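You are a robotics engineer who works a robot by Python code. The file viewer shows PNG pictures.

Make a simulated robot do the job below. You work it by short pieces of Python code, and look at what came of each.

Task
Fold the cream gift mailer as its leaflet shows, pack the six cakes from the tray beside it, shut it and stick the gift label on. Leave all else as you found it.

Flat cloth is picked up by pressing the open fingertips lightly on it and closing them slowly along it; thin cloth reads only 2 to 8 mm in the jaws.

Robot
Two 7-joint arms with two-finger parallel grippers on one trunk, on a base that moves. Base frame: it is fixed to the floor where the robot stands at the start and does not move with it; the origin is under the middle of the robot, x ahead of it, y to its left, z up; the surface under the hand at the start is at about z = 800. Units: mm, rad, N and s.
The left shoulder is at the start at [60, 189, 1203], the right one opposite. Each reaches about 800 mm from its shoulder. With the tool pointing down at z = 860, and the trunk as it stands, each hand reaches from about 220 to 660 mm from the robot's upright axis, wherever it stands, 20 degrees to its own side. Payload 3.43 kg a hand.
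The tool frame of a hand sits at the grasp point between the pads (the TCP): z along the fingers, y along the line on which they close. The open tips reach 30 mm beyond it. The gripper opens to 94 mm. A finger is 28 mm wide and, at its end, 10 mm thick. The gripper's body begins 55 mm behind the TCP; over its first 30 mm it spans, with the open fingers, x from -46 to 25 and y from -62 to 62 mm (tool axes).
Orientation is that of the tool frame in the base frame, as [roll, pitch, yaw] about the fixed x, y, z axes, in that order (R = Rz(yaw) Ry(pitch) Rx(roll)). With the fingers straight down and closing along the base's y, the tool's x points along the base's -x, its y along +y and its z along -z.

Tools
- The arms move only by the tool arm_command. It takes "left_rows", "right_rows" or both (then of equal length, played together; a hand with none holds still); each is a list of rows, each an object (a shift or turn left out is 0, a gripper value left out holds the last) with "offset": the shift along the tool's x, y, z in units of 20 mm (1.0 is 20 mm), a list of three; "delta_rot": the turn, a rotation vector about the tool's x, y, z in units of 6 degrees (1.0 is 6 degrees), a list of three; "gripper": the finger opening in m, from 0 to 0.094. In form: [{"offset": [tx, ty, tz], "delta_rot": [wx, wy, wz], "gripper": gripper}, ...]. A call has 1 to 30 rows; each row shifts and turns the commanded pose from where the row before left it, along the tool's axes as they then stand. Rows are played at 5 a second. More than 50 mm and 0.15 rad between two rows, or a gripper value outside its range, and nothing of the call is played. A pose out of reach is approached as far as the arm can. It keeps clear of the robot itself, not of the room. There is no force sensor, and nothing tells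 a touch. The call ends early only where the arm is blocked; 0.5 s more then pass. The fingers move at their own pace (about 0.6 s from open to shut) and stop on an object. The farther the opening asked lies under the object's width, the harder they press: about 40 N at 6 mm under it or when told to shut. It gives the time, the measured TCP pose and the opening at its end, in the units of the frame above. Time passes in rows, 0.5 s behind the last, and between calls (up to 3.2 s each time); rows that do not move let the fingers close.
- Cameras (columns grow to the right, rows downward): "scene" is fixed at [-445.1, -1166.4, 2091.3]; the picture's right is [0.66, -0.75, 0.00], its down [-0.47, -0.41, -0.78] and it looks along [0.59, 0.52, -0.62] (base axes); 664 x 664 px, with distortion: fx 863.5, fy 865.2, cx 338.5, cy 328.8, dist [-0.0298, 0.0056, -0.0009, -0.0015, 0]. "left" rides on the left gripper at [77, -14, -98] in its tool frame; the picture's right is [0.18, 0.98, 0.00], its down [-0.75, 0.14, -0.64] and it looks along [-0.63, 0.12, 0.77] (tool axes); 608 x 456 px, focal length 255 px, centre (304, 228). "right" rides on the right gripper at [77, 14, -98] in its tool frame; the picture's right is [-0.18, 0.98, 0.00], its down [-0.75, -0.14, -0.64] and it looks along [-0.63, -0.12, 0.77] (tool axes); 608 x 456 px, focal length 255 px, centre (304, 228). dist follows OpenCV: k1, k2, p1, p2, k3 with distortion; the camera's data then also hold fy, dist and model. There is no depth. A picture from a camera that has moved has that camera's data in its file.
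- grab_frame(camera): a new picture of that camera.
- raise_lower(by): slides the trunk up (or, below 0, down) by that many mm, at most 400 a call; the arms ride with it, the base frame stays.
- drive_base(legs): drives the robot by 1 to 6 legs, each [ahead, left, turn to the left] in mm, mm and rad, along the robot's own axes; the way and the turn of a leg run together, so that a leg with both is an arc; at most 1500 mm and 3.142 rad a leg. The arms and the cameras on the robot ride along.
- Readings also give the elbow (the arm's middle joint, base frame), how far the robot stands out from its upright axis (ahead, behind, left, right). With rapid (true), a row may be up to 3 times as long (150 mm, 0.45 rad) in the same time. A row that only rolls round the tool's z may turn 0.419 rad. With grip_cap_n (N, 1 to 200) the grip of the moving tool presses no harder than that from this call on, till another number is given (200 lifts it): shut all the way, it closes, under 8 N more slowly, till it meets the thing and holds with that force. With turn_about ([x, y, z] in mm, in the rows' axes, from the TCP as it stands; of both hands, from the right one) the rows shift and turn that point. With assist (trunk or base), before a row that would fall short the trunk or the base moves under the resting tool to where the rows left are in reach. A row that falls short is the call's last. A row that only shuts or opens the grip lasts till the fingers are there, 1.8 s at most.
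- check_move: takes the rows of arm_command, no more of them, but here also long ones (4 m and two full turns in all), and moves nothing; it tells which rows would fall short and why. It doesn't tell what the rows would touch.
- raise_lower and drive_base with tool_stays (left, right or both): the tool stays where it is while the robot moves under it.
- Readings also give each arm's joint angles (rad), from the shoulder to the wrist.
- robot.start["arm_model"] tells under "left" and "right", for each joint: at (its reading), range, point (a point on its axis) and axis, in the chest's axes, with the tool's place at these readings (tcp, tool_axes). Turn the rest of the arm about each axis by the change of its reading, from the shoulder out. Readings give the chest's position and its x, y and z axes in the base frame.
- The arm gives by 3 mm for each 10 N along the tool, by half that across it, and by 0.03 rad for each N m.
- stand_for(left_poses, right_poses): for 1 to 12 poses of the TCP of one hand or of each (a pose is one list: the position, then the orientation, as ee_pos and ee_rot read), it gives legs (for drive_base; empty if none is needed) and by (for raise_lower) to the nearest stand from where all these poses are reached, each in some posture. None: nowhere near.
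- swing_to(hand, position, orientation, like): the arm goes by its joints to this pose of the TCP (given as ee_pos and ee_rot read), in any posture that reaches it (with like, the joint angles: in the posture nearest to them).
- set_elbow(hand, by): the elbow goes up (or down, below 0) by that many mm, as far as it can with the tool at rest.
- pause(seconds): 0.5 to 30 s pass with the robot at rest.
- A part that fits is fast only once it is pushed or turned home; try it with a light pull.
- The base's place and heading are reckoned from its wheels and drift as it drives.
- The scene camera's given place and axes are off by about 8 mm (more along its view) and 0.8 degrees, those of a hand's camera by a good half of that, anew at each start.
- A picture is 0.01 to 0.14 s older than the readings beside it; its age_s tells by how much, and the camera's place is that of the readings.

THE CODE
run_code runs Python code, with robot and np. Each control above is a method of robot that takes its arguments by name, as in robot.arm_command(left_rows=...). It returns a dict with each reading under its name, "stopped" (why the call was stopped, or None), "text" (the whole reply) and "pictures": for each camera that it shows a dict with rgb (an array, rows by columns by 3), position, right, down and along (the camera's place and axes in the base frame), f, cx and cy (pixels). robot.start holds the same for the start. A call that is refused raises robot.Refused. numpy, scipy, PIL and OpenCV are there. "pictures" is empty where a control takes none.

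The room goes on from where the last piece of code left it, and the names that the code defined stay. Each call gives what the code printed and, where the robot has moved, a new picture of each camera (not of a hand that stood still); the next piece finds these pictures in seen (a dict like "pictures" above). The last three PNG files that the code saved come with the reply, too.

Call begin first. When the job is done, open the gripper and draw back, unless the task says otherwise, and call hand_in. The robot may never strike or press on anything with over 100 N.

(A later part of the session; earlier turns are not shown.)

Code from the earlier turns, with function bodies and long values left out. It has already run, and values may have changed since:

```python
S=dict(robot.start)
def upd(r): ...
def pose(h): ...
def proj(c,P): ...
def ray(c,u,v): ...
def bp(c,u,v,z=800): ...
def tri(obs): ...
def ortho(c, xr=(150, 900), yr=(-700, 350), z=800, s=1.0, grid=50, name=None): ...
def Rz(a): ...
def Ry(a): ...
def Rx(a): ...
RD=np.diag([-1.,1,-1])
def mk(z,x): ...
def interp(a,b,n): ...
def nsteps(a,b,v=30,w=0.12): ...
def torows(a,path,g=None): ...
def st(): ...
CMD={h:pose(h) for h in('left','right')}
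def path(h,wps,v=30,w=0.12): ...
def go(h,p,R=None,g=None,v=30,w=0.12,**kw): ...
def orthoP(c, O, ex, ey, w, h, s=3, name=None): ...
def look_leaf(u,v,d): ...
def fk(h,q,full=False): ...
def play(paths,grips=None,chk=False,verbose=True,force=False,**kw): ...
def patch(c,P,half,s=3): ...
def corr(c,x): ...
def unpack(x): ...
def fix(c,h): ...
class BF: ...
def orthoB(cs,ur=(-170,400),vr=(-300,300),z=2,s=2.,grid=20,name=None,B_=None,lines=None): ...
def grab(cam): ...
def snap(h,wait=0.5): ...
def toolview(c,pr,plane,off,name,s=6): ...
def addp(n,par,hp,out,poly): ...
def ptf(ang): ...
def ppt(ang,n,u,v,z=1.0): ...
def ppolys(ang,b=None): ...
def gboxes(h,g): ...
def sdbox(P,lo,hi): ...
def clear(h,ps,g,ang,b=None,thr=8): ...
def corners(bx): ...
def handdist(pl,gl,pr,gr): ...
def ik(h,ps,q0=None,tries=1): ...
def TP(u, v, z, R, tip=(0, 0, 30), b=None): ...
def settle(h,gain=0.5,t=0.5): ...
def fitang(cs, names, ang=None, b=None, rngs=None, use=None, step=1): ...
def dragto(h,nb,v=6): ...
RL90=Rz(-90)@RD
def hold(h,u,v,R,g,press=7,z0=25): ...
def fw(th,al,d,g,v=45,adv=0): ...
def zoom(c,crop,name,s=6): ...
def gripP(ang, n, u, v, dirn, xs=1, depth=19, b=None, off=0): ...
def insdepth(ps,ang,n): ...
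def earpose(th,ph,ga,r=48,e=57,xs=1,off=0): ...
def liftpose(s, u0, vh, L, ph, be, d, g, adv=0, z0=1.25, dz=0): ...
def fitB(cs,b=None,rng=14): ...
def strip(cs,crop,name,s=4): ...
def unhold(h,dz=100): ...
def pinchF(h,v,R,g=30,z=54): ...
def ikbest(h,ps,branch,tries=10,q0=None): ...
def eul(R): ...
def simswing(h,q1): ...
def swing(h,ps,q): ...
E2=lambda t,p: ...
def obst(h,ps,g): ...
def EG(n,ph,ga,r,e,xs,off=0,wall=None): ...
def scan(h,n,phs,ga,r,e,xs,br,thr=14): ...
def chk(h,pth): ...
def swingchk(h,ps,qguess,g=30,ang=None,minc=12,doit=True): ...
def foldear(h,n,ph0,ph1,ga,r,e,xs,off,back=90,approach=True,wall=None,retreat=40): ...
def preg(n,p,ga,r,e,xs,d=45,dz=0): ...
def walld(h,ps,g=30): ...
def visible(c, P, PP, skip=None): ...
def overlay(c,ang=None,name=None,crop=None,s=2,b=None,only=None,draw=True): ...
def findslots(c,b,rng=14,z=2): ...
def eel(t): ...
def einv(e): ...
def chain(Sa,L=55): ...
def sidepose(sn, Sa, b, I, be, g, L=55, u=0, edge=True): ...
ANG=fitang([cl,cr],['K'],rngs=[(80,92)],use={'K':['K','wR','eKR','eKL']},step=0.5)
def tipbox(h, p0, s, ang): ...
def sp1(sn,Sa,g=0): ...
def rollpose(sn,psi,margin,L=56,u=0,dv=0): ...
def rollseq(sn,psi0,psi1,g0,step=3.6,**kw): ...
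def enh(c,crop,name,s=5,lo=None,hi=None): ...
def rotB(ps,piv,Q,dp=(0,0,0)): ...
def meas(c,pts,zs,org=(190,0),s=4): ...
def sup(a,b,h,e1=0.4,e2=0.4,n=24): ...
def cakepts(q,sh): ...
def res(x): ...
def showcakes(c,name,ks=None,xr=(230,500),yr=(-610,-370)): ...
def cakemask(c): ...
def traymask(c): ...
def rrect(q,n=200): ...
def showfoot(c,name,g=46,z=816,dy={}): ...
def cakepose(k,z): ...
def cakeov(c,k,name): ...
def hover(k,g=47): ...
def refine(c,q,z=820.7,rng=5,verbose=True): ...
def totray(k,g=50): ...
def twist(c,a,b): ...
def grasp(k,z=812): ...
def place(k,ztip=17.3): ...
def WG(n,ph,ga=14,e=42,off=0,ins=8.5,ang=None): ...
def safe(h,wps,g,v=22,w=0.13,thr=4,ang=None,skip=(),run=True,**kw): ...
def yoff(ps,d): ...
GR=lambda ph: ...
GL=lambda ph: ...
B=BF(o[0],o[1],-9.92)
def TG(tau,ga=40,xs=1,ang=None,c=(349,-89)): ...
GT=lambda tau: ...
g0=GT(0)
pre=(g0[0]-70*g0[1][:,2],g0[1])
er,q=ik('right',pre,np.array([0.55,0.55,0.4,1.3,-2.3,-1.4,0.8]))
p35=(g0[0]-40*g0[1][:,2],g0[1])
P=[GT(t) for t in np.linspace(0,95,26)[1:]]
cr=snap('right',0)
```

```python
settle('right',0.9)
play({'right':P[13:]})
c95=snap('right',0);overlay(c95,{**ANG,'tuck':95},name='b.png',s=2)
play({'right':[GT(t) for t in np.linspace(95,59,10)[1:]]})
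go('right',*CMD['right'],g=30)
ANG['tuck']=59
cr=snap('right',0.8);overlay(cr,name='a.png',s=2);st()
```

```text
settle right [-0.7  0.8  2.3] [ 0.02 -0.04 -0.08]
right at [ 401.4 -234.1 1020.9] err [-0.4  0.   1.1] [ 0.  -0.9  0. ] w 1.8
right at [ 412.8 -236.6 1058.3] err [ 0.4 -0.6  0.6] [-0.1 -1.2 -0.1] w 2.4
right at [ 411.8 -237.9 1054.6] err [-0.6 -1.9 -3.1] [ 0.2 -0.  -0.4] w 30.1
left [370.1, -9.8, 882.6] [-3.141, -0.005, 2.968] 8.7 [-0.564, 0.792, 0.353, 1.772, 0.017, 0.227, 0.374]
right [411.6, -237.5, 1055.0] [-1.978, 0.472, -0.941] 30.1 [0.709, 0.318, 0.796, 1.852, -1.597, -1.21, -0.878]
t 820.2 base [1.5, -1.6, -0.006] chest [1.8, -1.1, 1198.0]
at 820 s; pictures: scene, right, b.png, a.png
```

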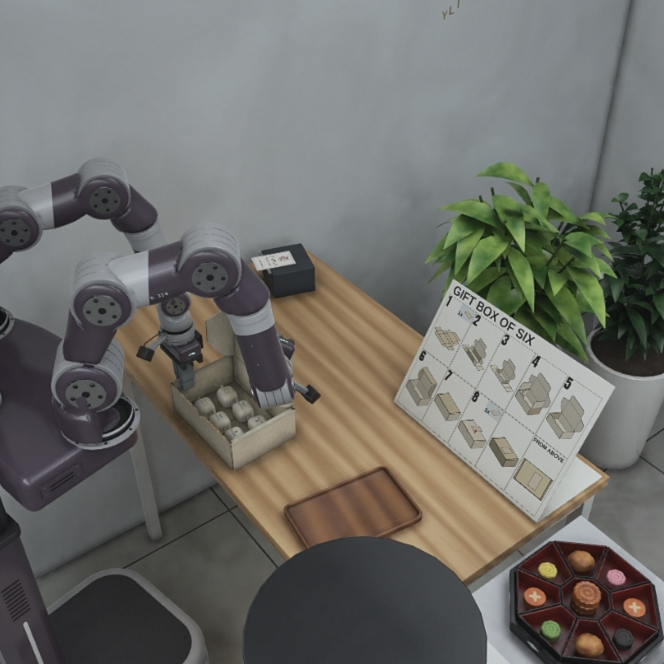

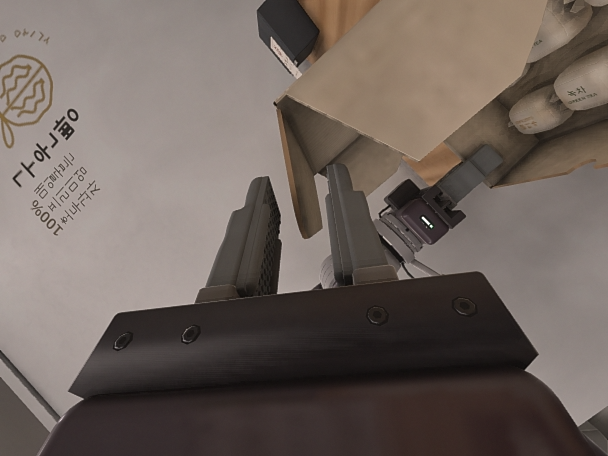

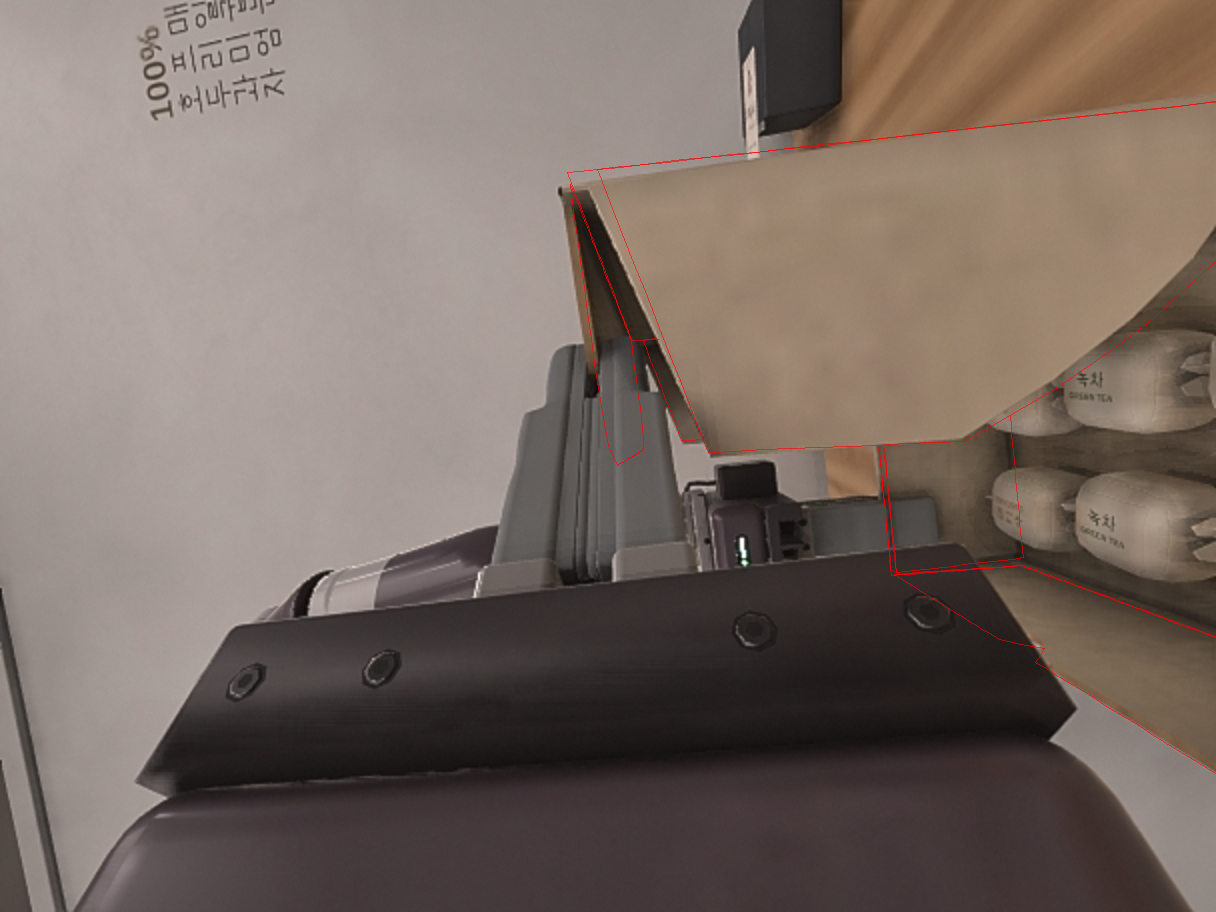

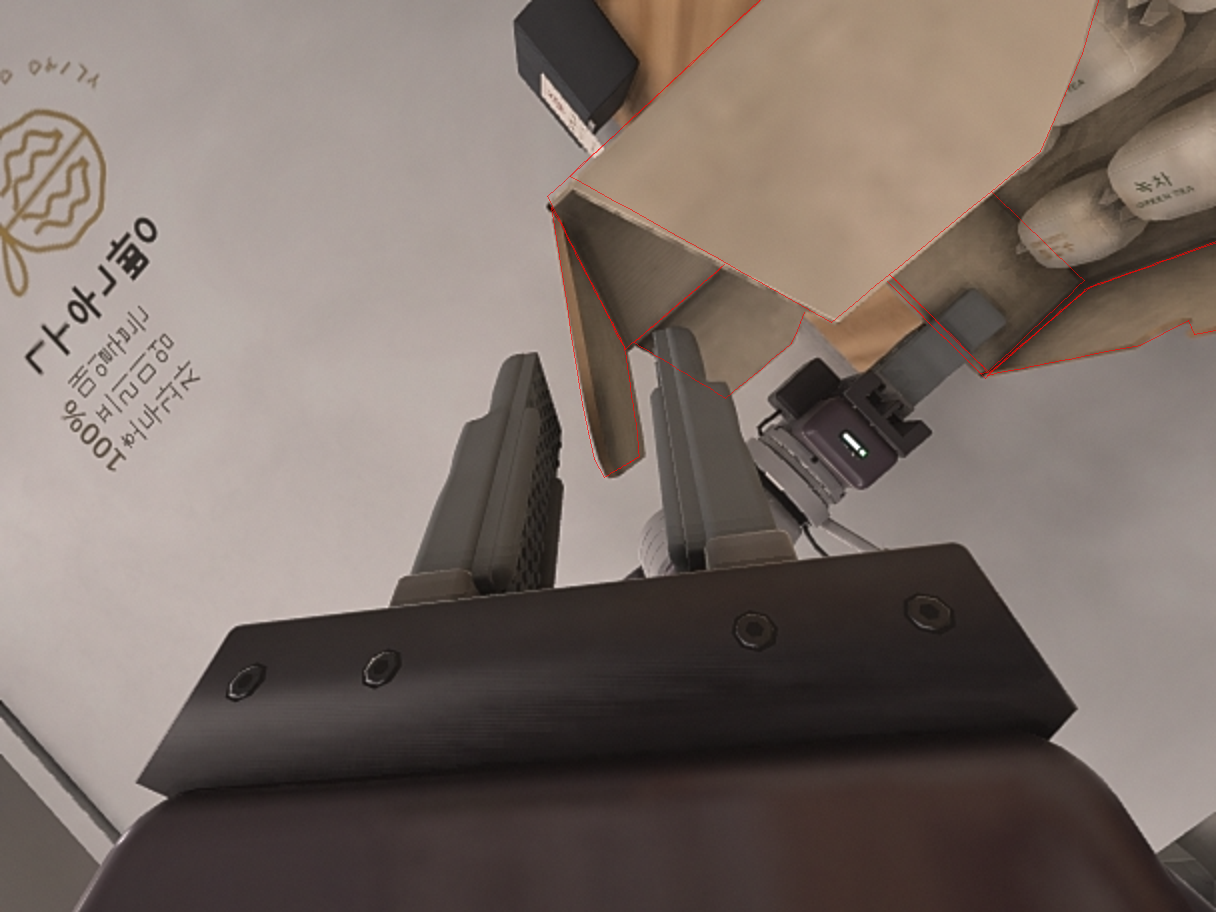

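```python
settle('right',0.8)
p,R=CMD['right'];go('right',p-60*R[:,2],R,v=12)
tg=(np.array([370,-380,1090.]),RD)
er,q=ik('right',tg,np.array([0.58,0.2,0.42,1.85,0,0.7,-0.58]));print(er,np.round(q,2));st()
simswing('right',q)
swingchk('right',tg,q,doit=False)
```

```text
settle right [-0.8 -1.5 -2.8] [ 0.15  0.21 -0.35]
right at [ 374.6 -278.8 1076.7] err [ 1.  -0.4  0.1] [ 0.  -0.   0.2] w 30.1
2.5547424100611267e-06 [ 0.55  0.22  0.37  1.78 -0.    0.77 -0.55]
left [370.2, -9.8, 882.6] [-3.14, -0.005, 2.969] 8.7 [-0.564, 0.792, 0.353, 1.77, 0.017, 0.227, 0.374]
right [374.6, -278.8, 1076.7] [-1.977, 0.471, -0.936] 30.1 [0.897, 0.271, 0.747, 1.887, -1.806, -1.257, -0.82]
t 822.3 base [1.5, -1.6, -0.006] chest [1.5, -1.2, 1198.0]
[ 392. -256. 1067.] [ 243. -418. 1150.] [ 351. -417. 1076.]
[ 434. -316. 1045.] [ 261. -420. 1165.] [ 356. -458. 1084.]
[ 457. -379. 1034.] [ 279. -419. 1182.] [ 350. -490. 1098.]
[ 460. -434. 1032.] [ 296. -417. 1199.] [ 336. -508. 1114.]
[ 448. -472. 1034.] [ 313. -413. 1217.] [ 317. -510. 1129.]
[ 425. -486. 1037.] [ 329. -407. 1235.] [ 298. -495. 1144.]
[ 401. -475. 1040.] [ 344. -399. 1255.] [ 285. -466. 1159.]
[ 381. -437. 1046.] [ 357. -390. 1275.] [ 279. -426. 1176.]
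[ 370. -380. 1060.] [ 370. -380. 1295.] [ 280. -380. 1200.]
q [ 0.55  0.22  0.37  1.78 -0.    0.77 -0.55] clear 39.5 hands 192.9
at 822 s; pictures: scene, right
```

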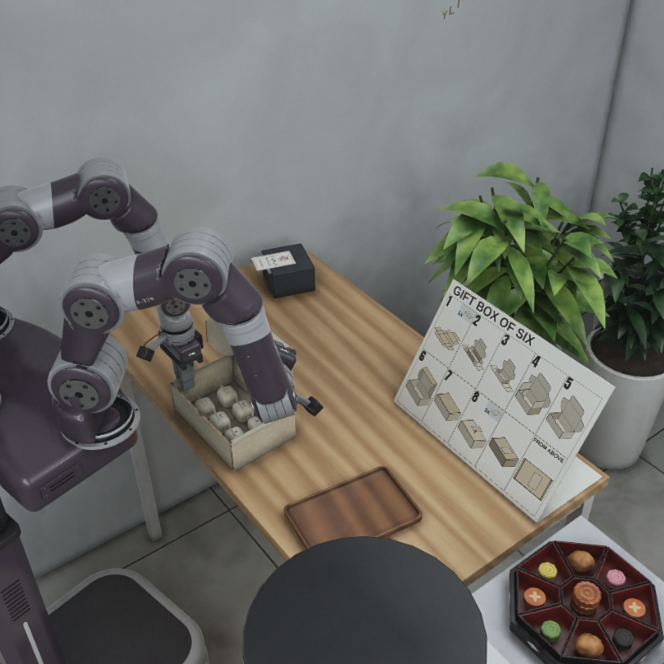

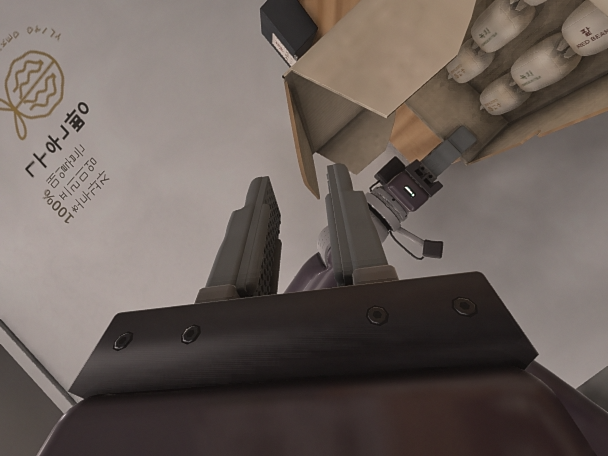

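```python
swingchk('right',tg,q)
go('left',*CMD['left'],g=30,verbose=False)
go('left',*TP(-42,112.3,100,RD),v=12,verbose=False)
obsL=TP(-10,255,110,Rx(-38)@RD)
safe('left',[TP(-42,180,115,RD),obsL],30)
def LA(eps,tau,K=90): return {**ANG,'K':K,'lid':180-K-eps,'tuck':tau}
def prof(a):
    return np.array([ppt(a,'lid',u,0,0.) for u in np.linspace(151,297,74)]+[ppt(a,'tuck',u,0,0.) for u in np.linspace(297,366,70)])[:,[0,2]]
def ridgepose(a,tilt,du=-3,v=0):
    R=Ry(-tilt)@RD;Pp=prof(a);r=ppt(a,'lid',297,0,0.);uc=r[0]+du
    ex=R[[0,2],0];ez=R[[0,2],2]
    zs=np.linspace(r[2]+30,r[2]-15,451)
    for z in zs:
        d=Pp-[uc,z];x=d@ex;zz=d@ez
        if ((np.abs(x)<=14)&(zz<=0)).any(): break
    return TP(uc,v,z,R,tip=(0,-1.3,30))
print(np.round((Ry(-15)@RD)[:,2],2))
def P1(eps):
    a=LA(eps,np.interp(eps,[70,90,93.9],[65,60,59]),K=np.interp(eps,[90,93.9],[90,86.1]))
    return ridgepose(a,np.interp(eps,[55,90],[0,16])),a
q=None
for e in(93.9,85,70,55,40,25,15):
    ps,a=P1(e);er,q=ikbest('right',ps,1,tries=4,q0=q);print(e,np.round(B.l(ps[0])),round(er,1),np.round(q,2),clear('right',ps,50,a,thr=10))
cl=snap('left');overlay(cl,name='a.png',s=2)
```

```text
q [ 0.55  0.22  0.37  1.78 -0.    0.77 -0.55] clear 39.5 hands 192.9
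swung [-0.7  1.  -0.5] [0.552, 0.204, 0.396, 1.784, 0.005, 0.757, -0.559] None
left at [430.7 143.1 932.6] err [ 0.2 -0.9 -1. ] [-0.1 -0.2  0. ] w 29.9
[ 0.26  0.   -0.97]
93.9 [ 81.   1. 267.] 0.0 [-0.16 -0.03  0.95  1.42 -0.18  0.54  0.47] {'tuck': (0.0, 'tip+')}
85 [ 54.   1. 263.] 0.0 [-0.18 -0.09  0.97  1.5  -0.16  0.54  0.48] {'tuck': (0.4, 'tip-')}
70 [ 20.   1. 248.] 0.0 [-0.19 -0.09  0.98  1.54 -0.07  0.6   0.42] {'lid': (3.2, 'tip-'), 'tuck': (-0.3, 'tip-')}
55 [-11.   1. 227.] 0.0 [-0.2  -0.07  0.99  1.57  0.    0.65  0.37] {'lid': (0.1, 'tip+'), 'tuck': (-0.0, 'tip+')}
40 [-39.   1. 201.] 0.0 [-0.23 -0.1   1.07  1.64  0.    0.54  0.4 ] {'lid': (-0.1, 'tip+'), 'tuck': (-0.2, 'tip+')}
25 [-60.   1. 169.] 0.0 [-0.26 -0.09  1.14  1.67  0.    0.42  0.43] {'lid': (-0.1, 'tip+'), 'tuck': (-0.1, 'tip+')}
15 [-69.   1. 145.] 0.0 [-0.27 -0.05  1.19  1.65  0.    0.34  0.44] {'lid': (-0.0, 'tip+'), 'tuck': (0.0, 'tip+')}
at 831 s; pictures: scene, right, left, a.png
```

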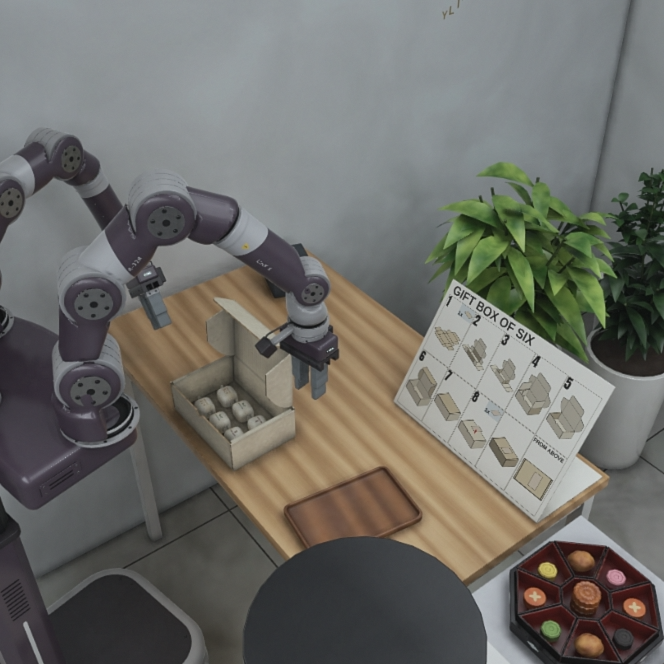

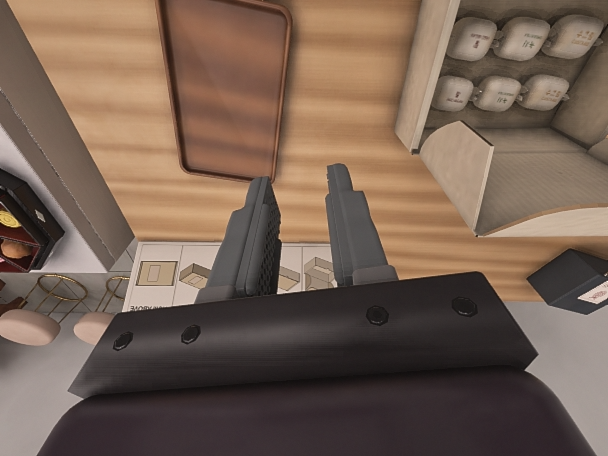

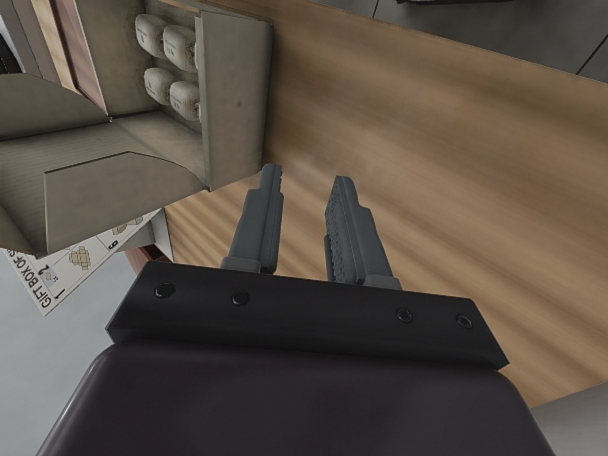

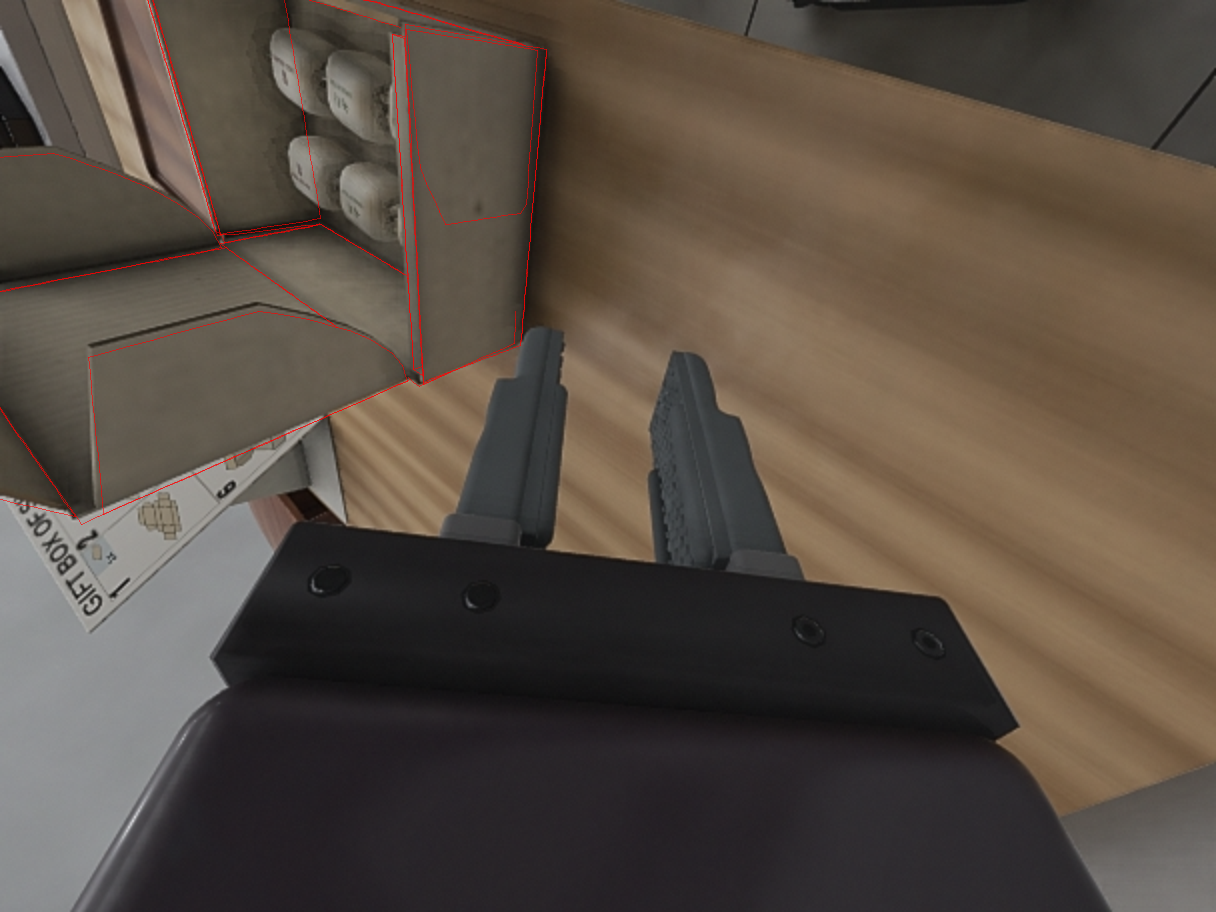

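```python
p0_,a0=P1(93.9)
safe('right',[TP(20,-180,300,RD),(p0_[0]+[0,0,45],p0_[1]),(p0_[0]+[0,0,12],p0_[1])],50,v=22)
settle('right',0.7,0.8)
go('right',p0_[0]+[0,0,1],p0_[1],v=4)
E=list(np.arange(93,90,-0.8))+list(np.arange(90,64.9,-1.66))
play({'right':[P1(e)[0] for e in E]})
a_=P1(E[-1])[1]
cl=snap('left');overlay(cl,a_,name='a.png',s=2)
cr=snap('right',0);overlay(cr,a_,name='b.png',s=2)
```

```text
right at [ 473.2 -139.9 1078.5] err [ 0.4 -0.2 -0.2] [-0.1  0.3 -0.2] w 49.9
settle right [ 0.5 -0.1 -0.2] [-0.1   0.26 -0.24]
right at [ 472.8 -139.1 1067.4] err [ 0.   0.6 -0.3] [ 0.1 -0.1 -0.2] w 49.9
right at [ 403.7 -128.4 1043.6] err [ 0.9 -1.   2.2] [-0.1 -0.4 -0.1] w 49.9
at 842 s; pictures: scene, right, a.png, b.png
```

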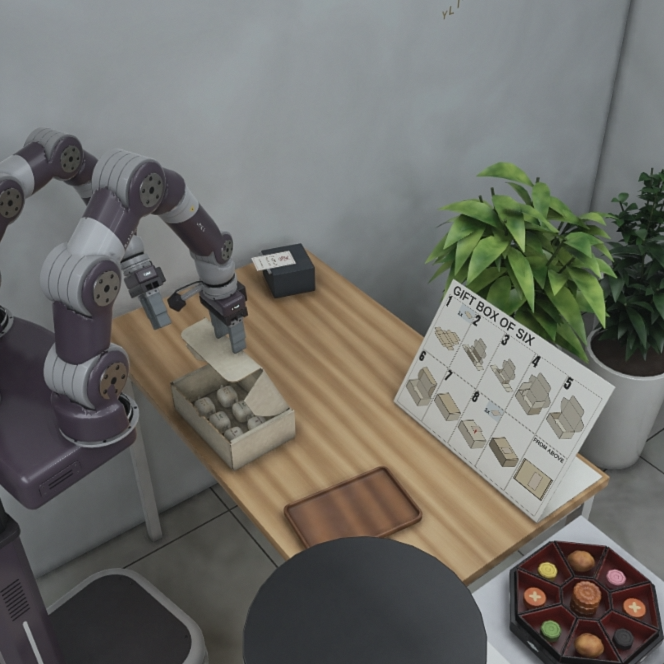

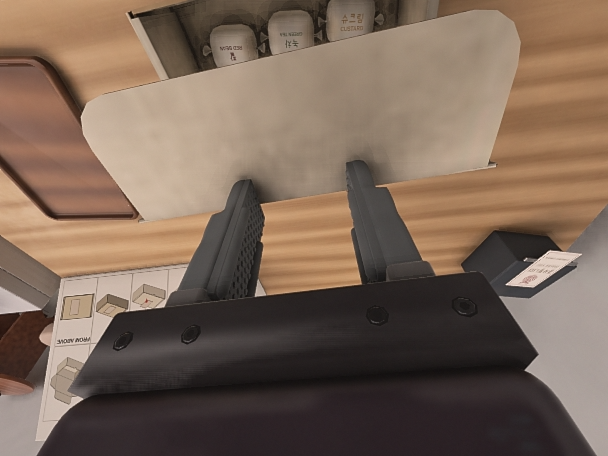

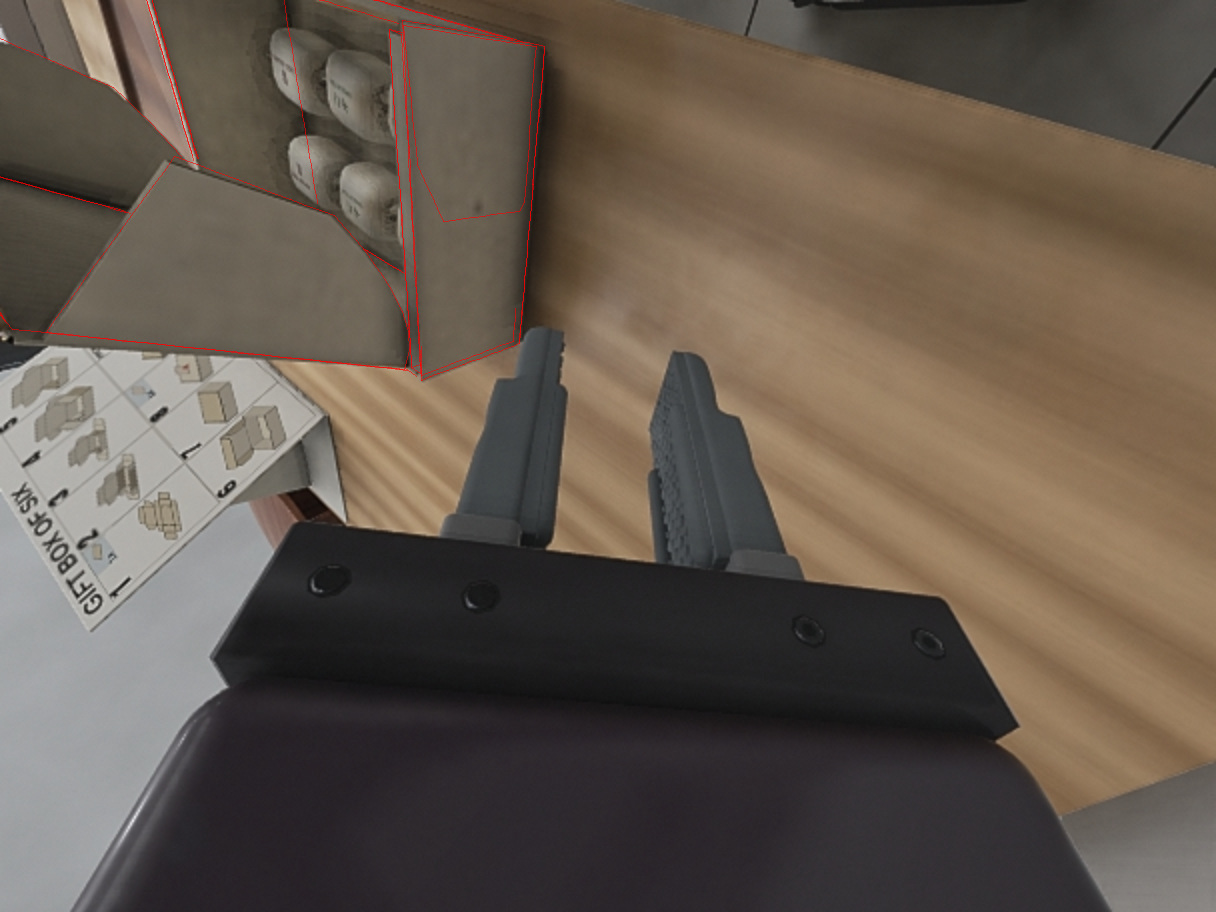

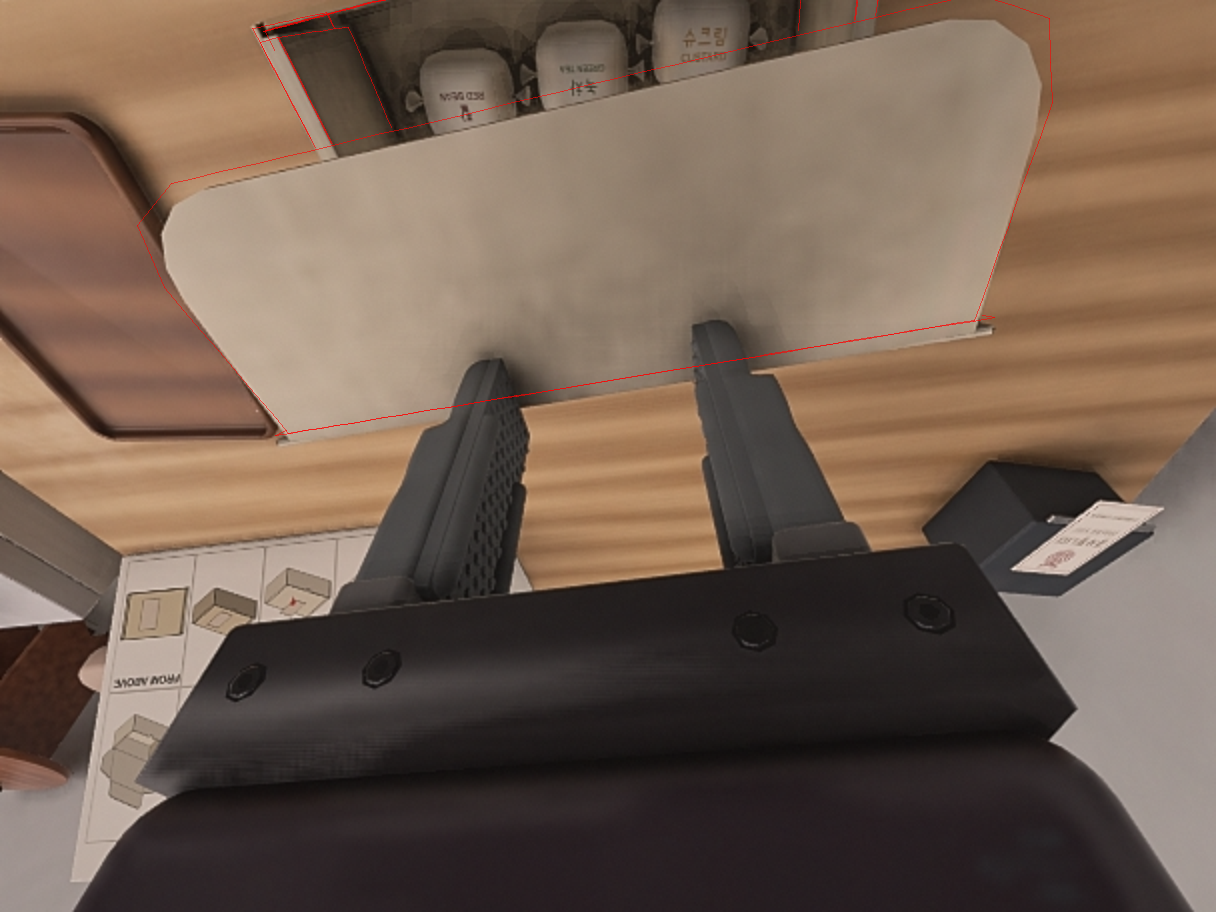

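```python
def P1(eps):
    a=LA(eps,np.interp(eps,[55,66],[60,67]))
    return ridgepose(a,np.interp(eps,[55,90],[0,16]),du=np.interp(eps,[45,65],[0,-3])),a
settle('right',0.5)
E=list(np.arange(63,39.9,-1.53))
play({'right':[P1(e)[0] for e in E]})
a_=P1(E[-1])[1]
cl=snap('left');overlay(cl,a_,name='a.png',s=2)
cr=snap('right',0);overlay(cr,a_,name='b.png',s=2)
```

```text
settle right [ 0.9 -1.   2.2] [-0.08 -0.24 -0.09]
right at [ 357.6 -120.3 1001.2] err [-0.5 -0.7 -0.5] [-0.1  0.1  0. ] w 49.9
at 847 s; pictures: scene, right, a.png, b.png
```

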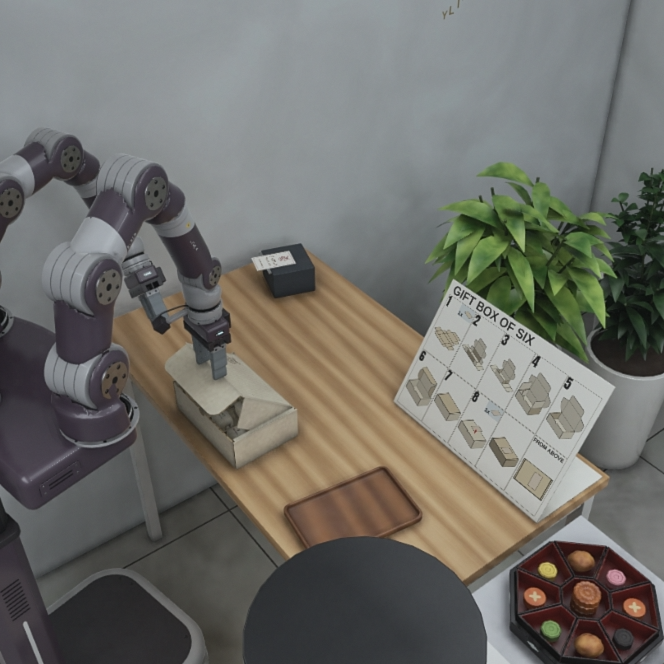

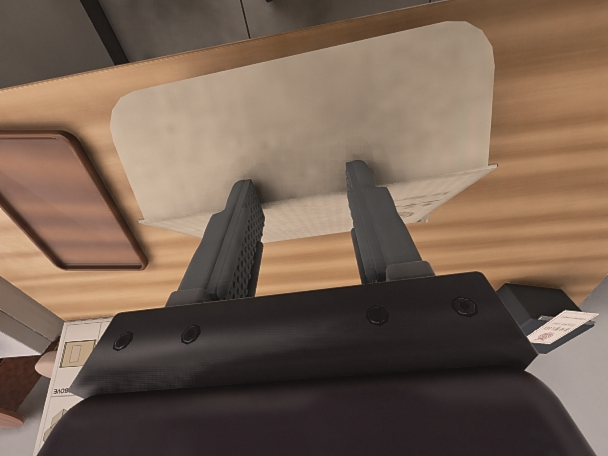

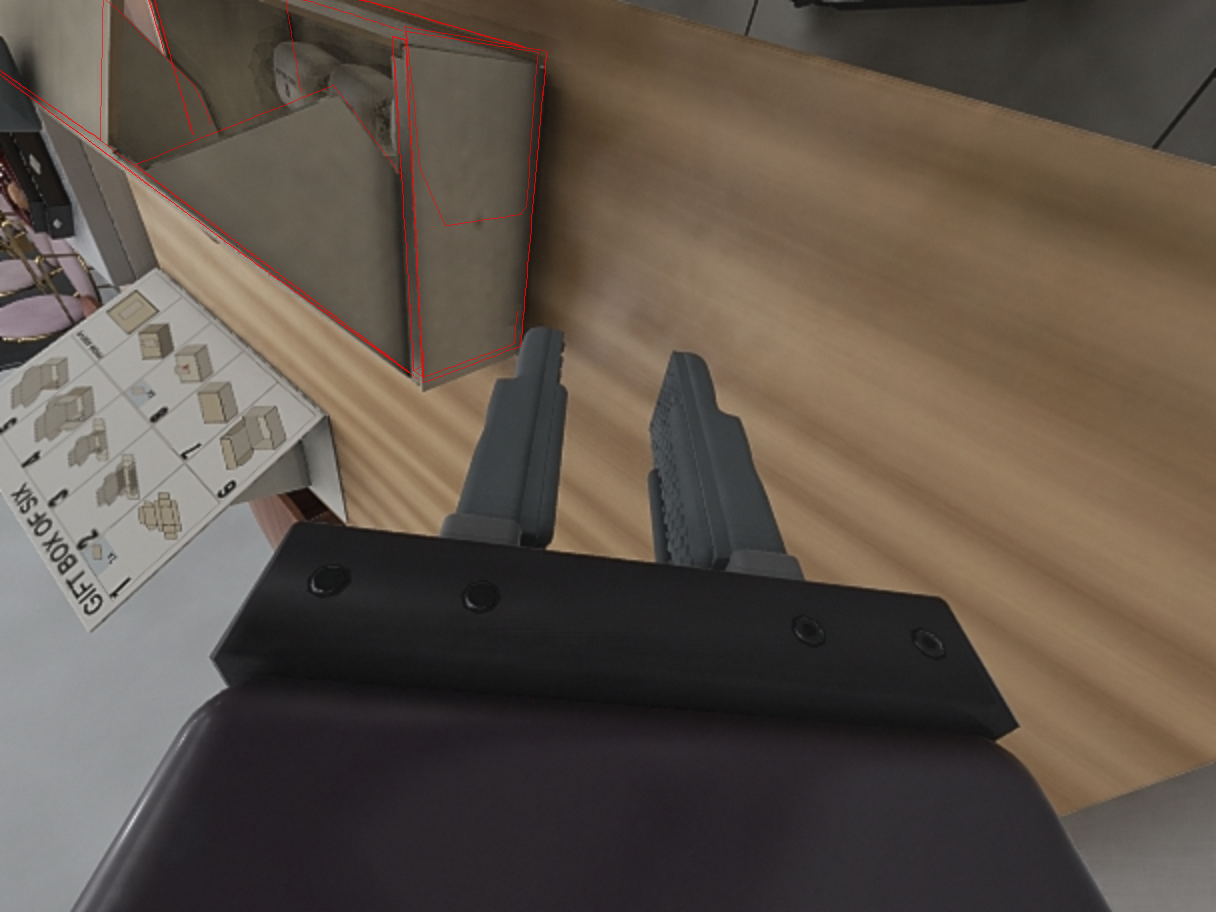

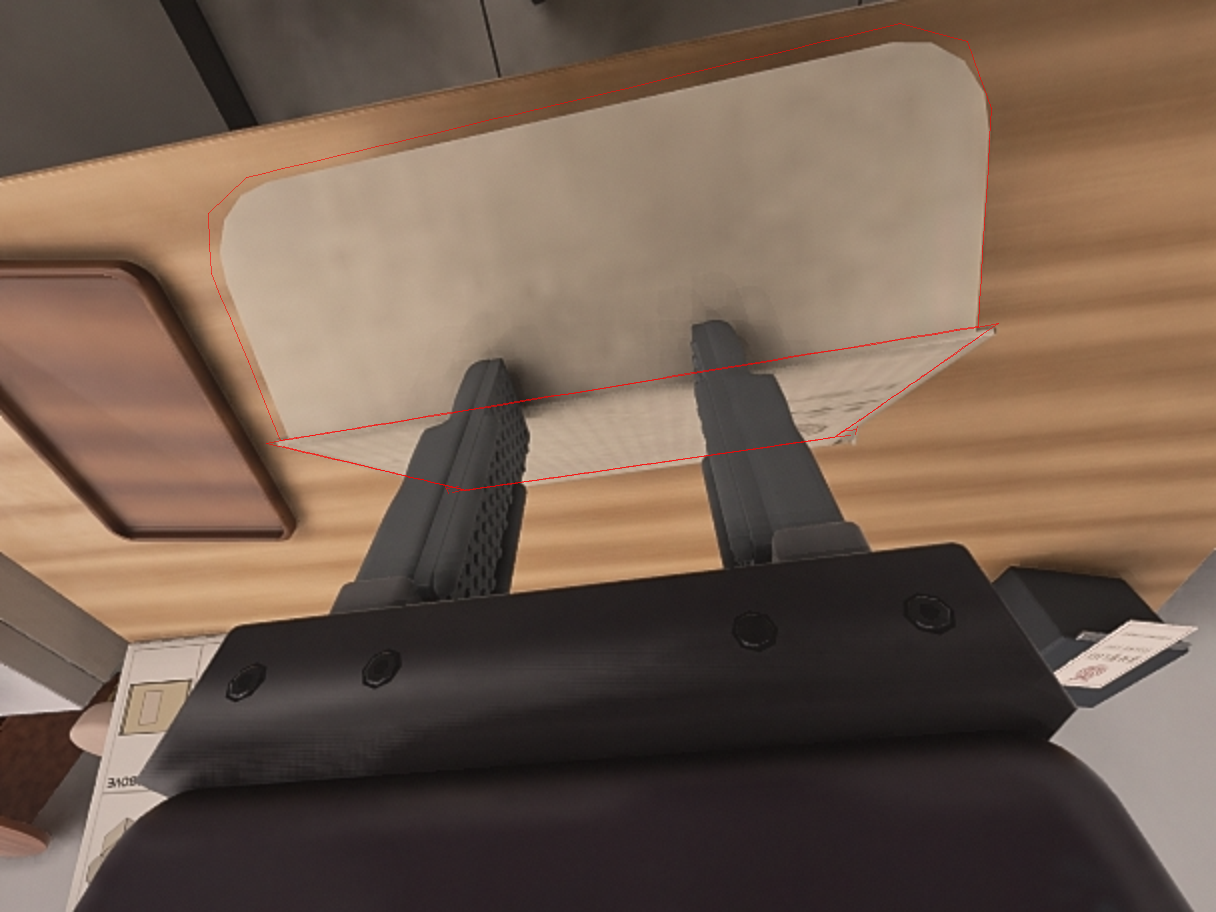

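```python
E=list(np.arange(38,17.9,-1.66))
play({'right':[P1(e)[0] for e in E]})
a_=P1(E[-1])[1]
cl18=snap('left');overlay(cl18,a_,name='a.png',s=2)
cs=snap('scene',0);zoom(cs,(140,300,340,490),'b.png',5)
E=list(np.arange(20,58.1,2.5))
play({'right':[P1(e)[0] for e in E]})
p,R=CMD['right'];go('right',p+[0,0,20],R,v=8)
cl=snap('left');cr=snap('right',0)
overlay(cr,LA(50,59),name='c.png',s=2)
```

```text
right at [ 331.2 -115.7  952.6] err [ 0.2 -0.8 -0.3] [-0.1 -0.  -0.1] w 50.1
right at [ 389.4 -126.3 1030.8] err [ 0.5 -1.3 -0.2] [0.  0.2 0. ] w 50.1
right at [ 388.8 -125.8 1050.6] err [-0.1 -0.8 -0.4] [0.  0.2 0. ] w 50.1
at 855 s; pictures: scene, right, a.png, b.png, c.png
```

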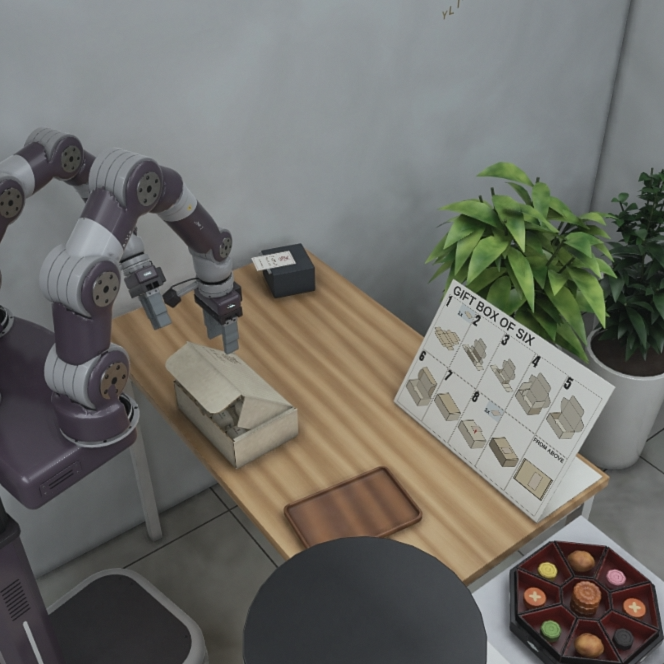

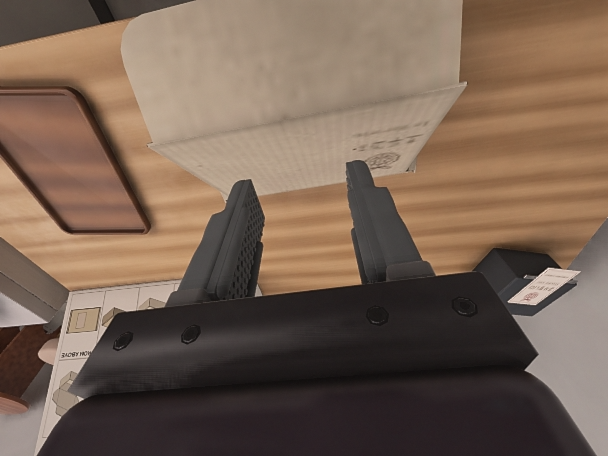

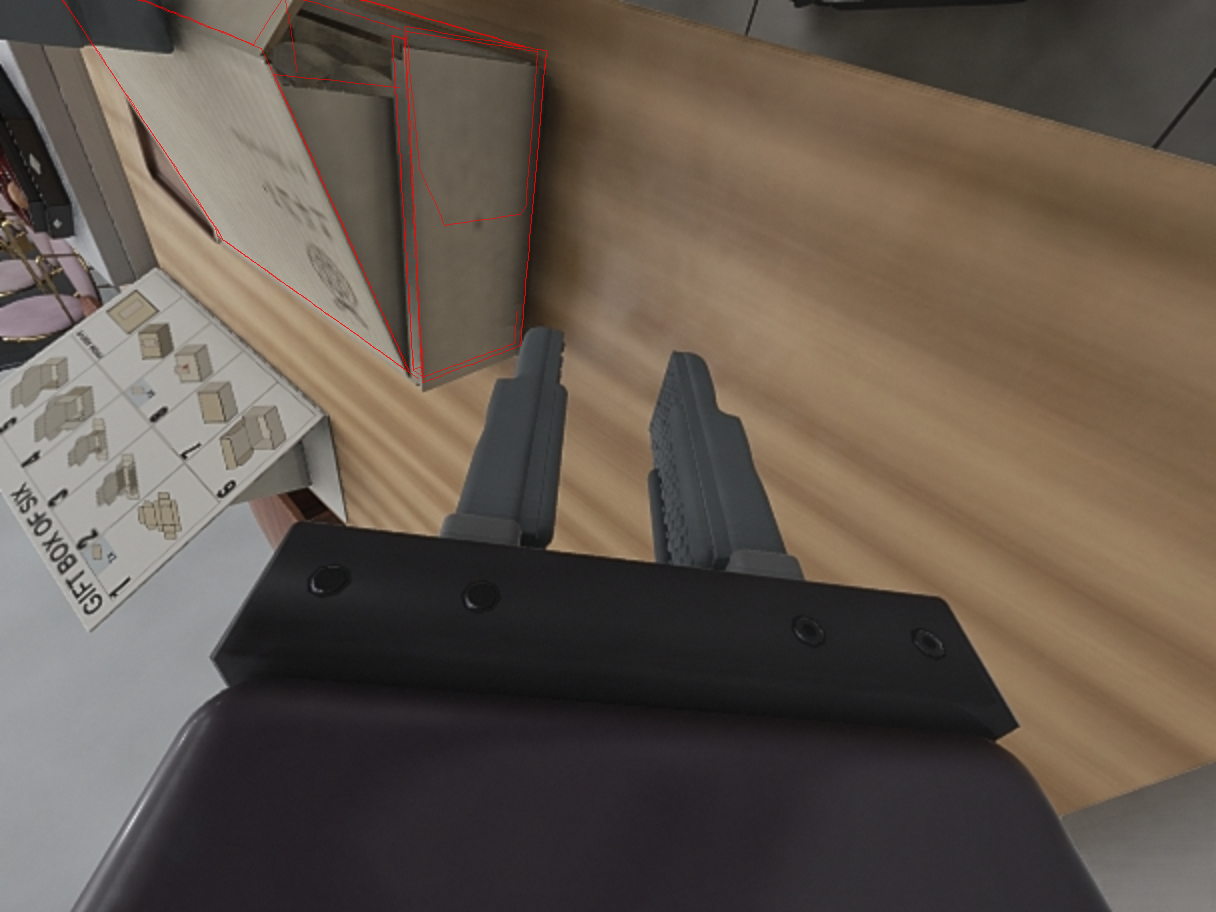

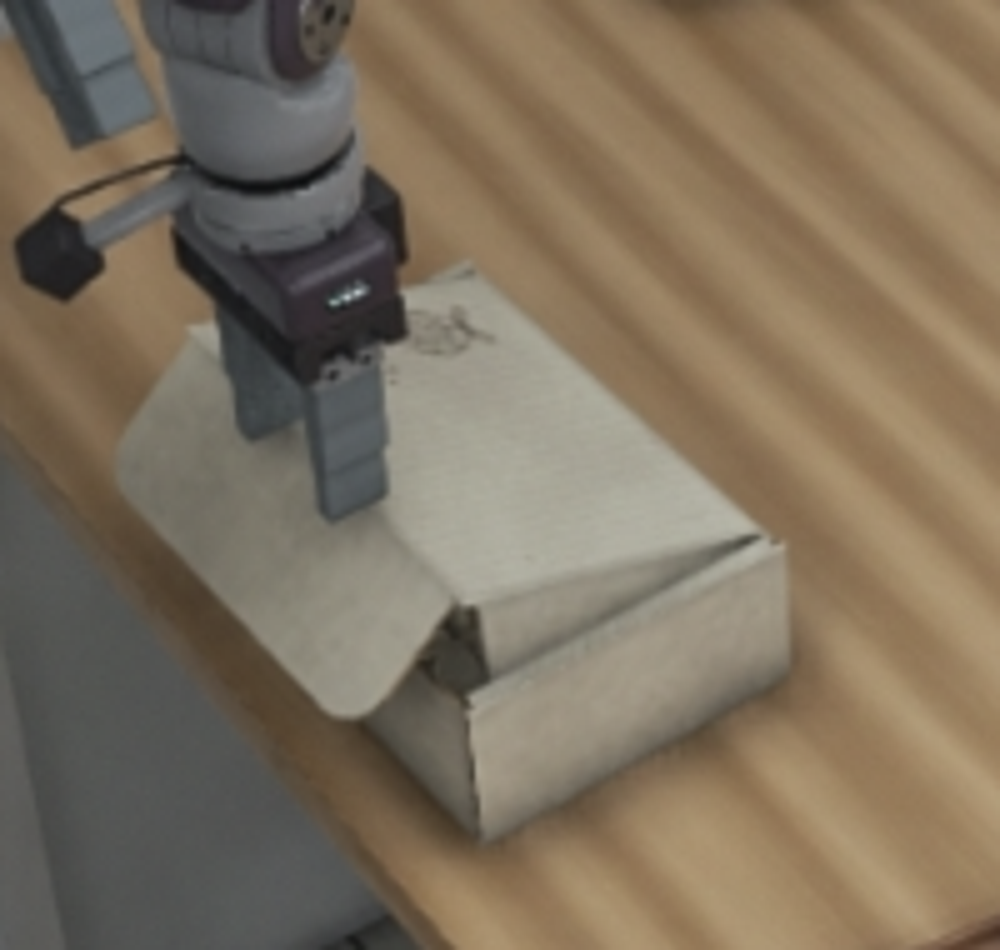

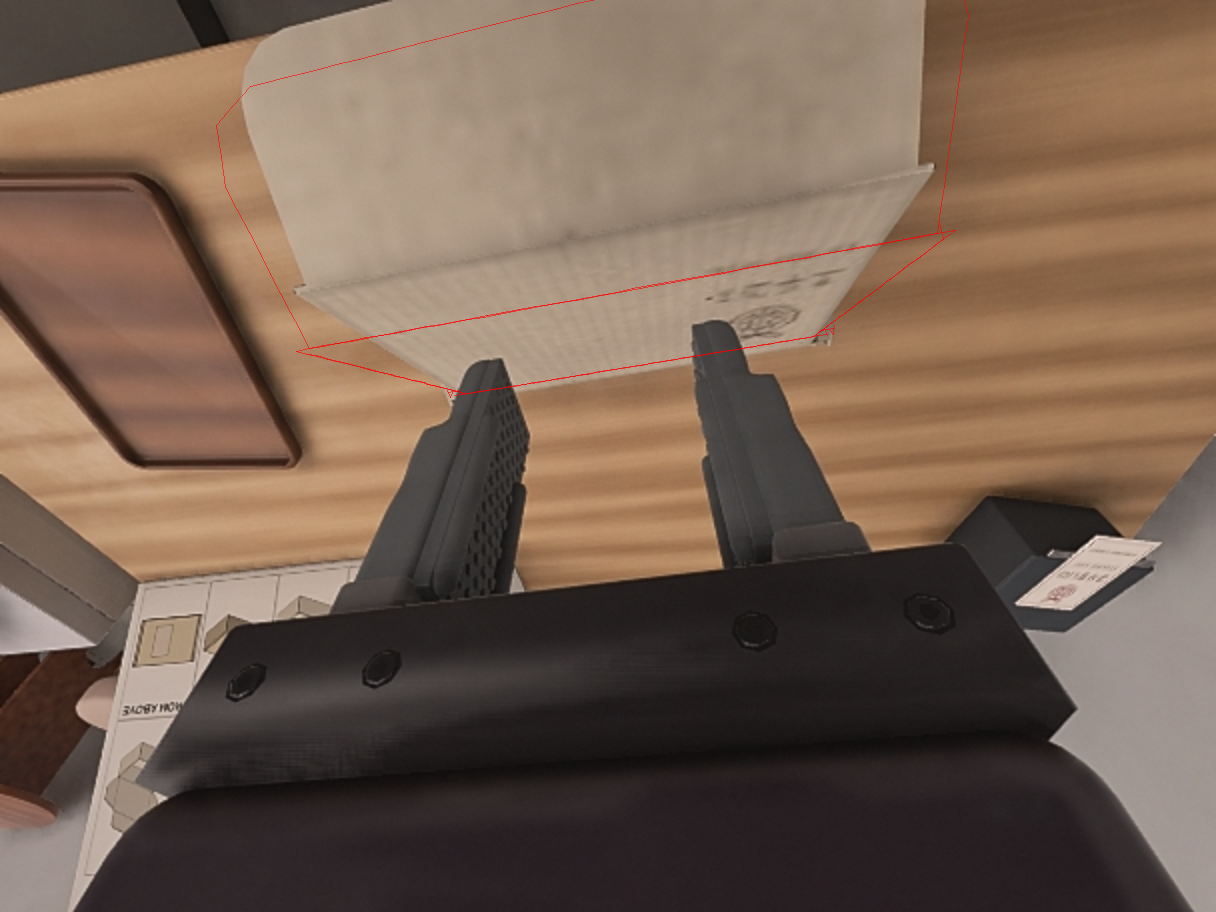

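```python
o=B.w(4,0,0);B=BF(o[0],o[1],-9.92);ANG.update(LA(40,59))
obs2=TP(-55,175,150,Rx(-36)@RL90)
print(ikbest('left',obs2,1,tries=4))
safe('left',[obs2],90,v=15,w=0.1)
safe('right',[TP(-95,0,215,RD)],50)
cl=snap('left',0.8);overlay(cl,name='a.png',s=2)
cr=snap('right',0);overlay(cr,name='b.png',s=2)
```

```text
(np.float64(0.00030923799080946103), array([ 0.003,  0.151,  1.139,  1.4  ,  0.914,  0.818, -2.512]))
left at [375.1  70.9 973.3] err [-1.  -0.6 -1. ] [ 0.3 -0.3 -0.1] w 90.4
right at [ 303.  -112.1 1045.2] err [-0.6 -0.7  0.2] [ 0.  -0.2  0. ] w 50.1
at 861 s; pictures: scene, right, left, a.png, b.png
```

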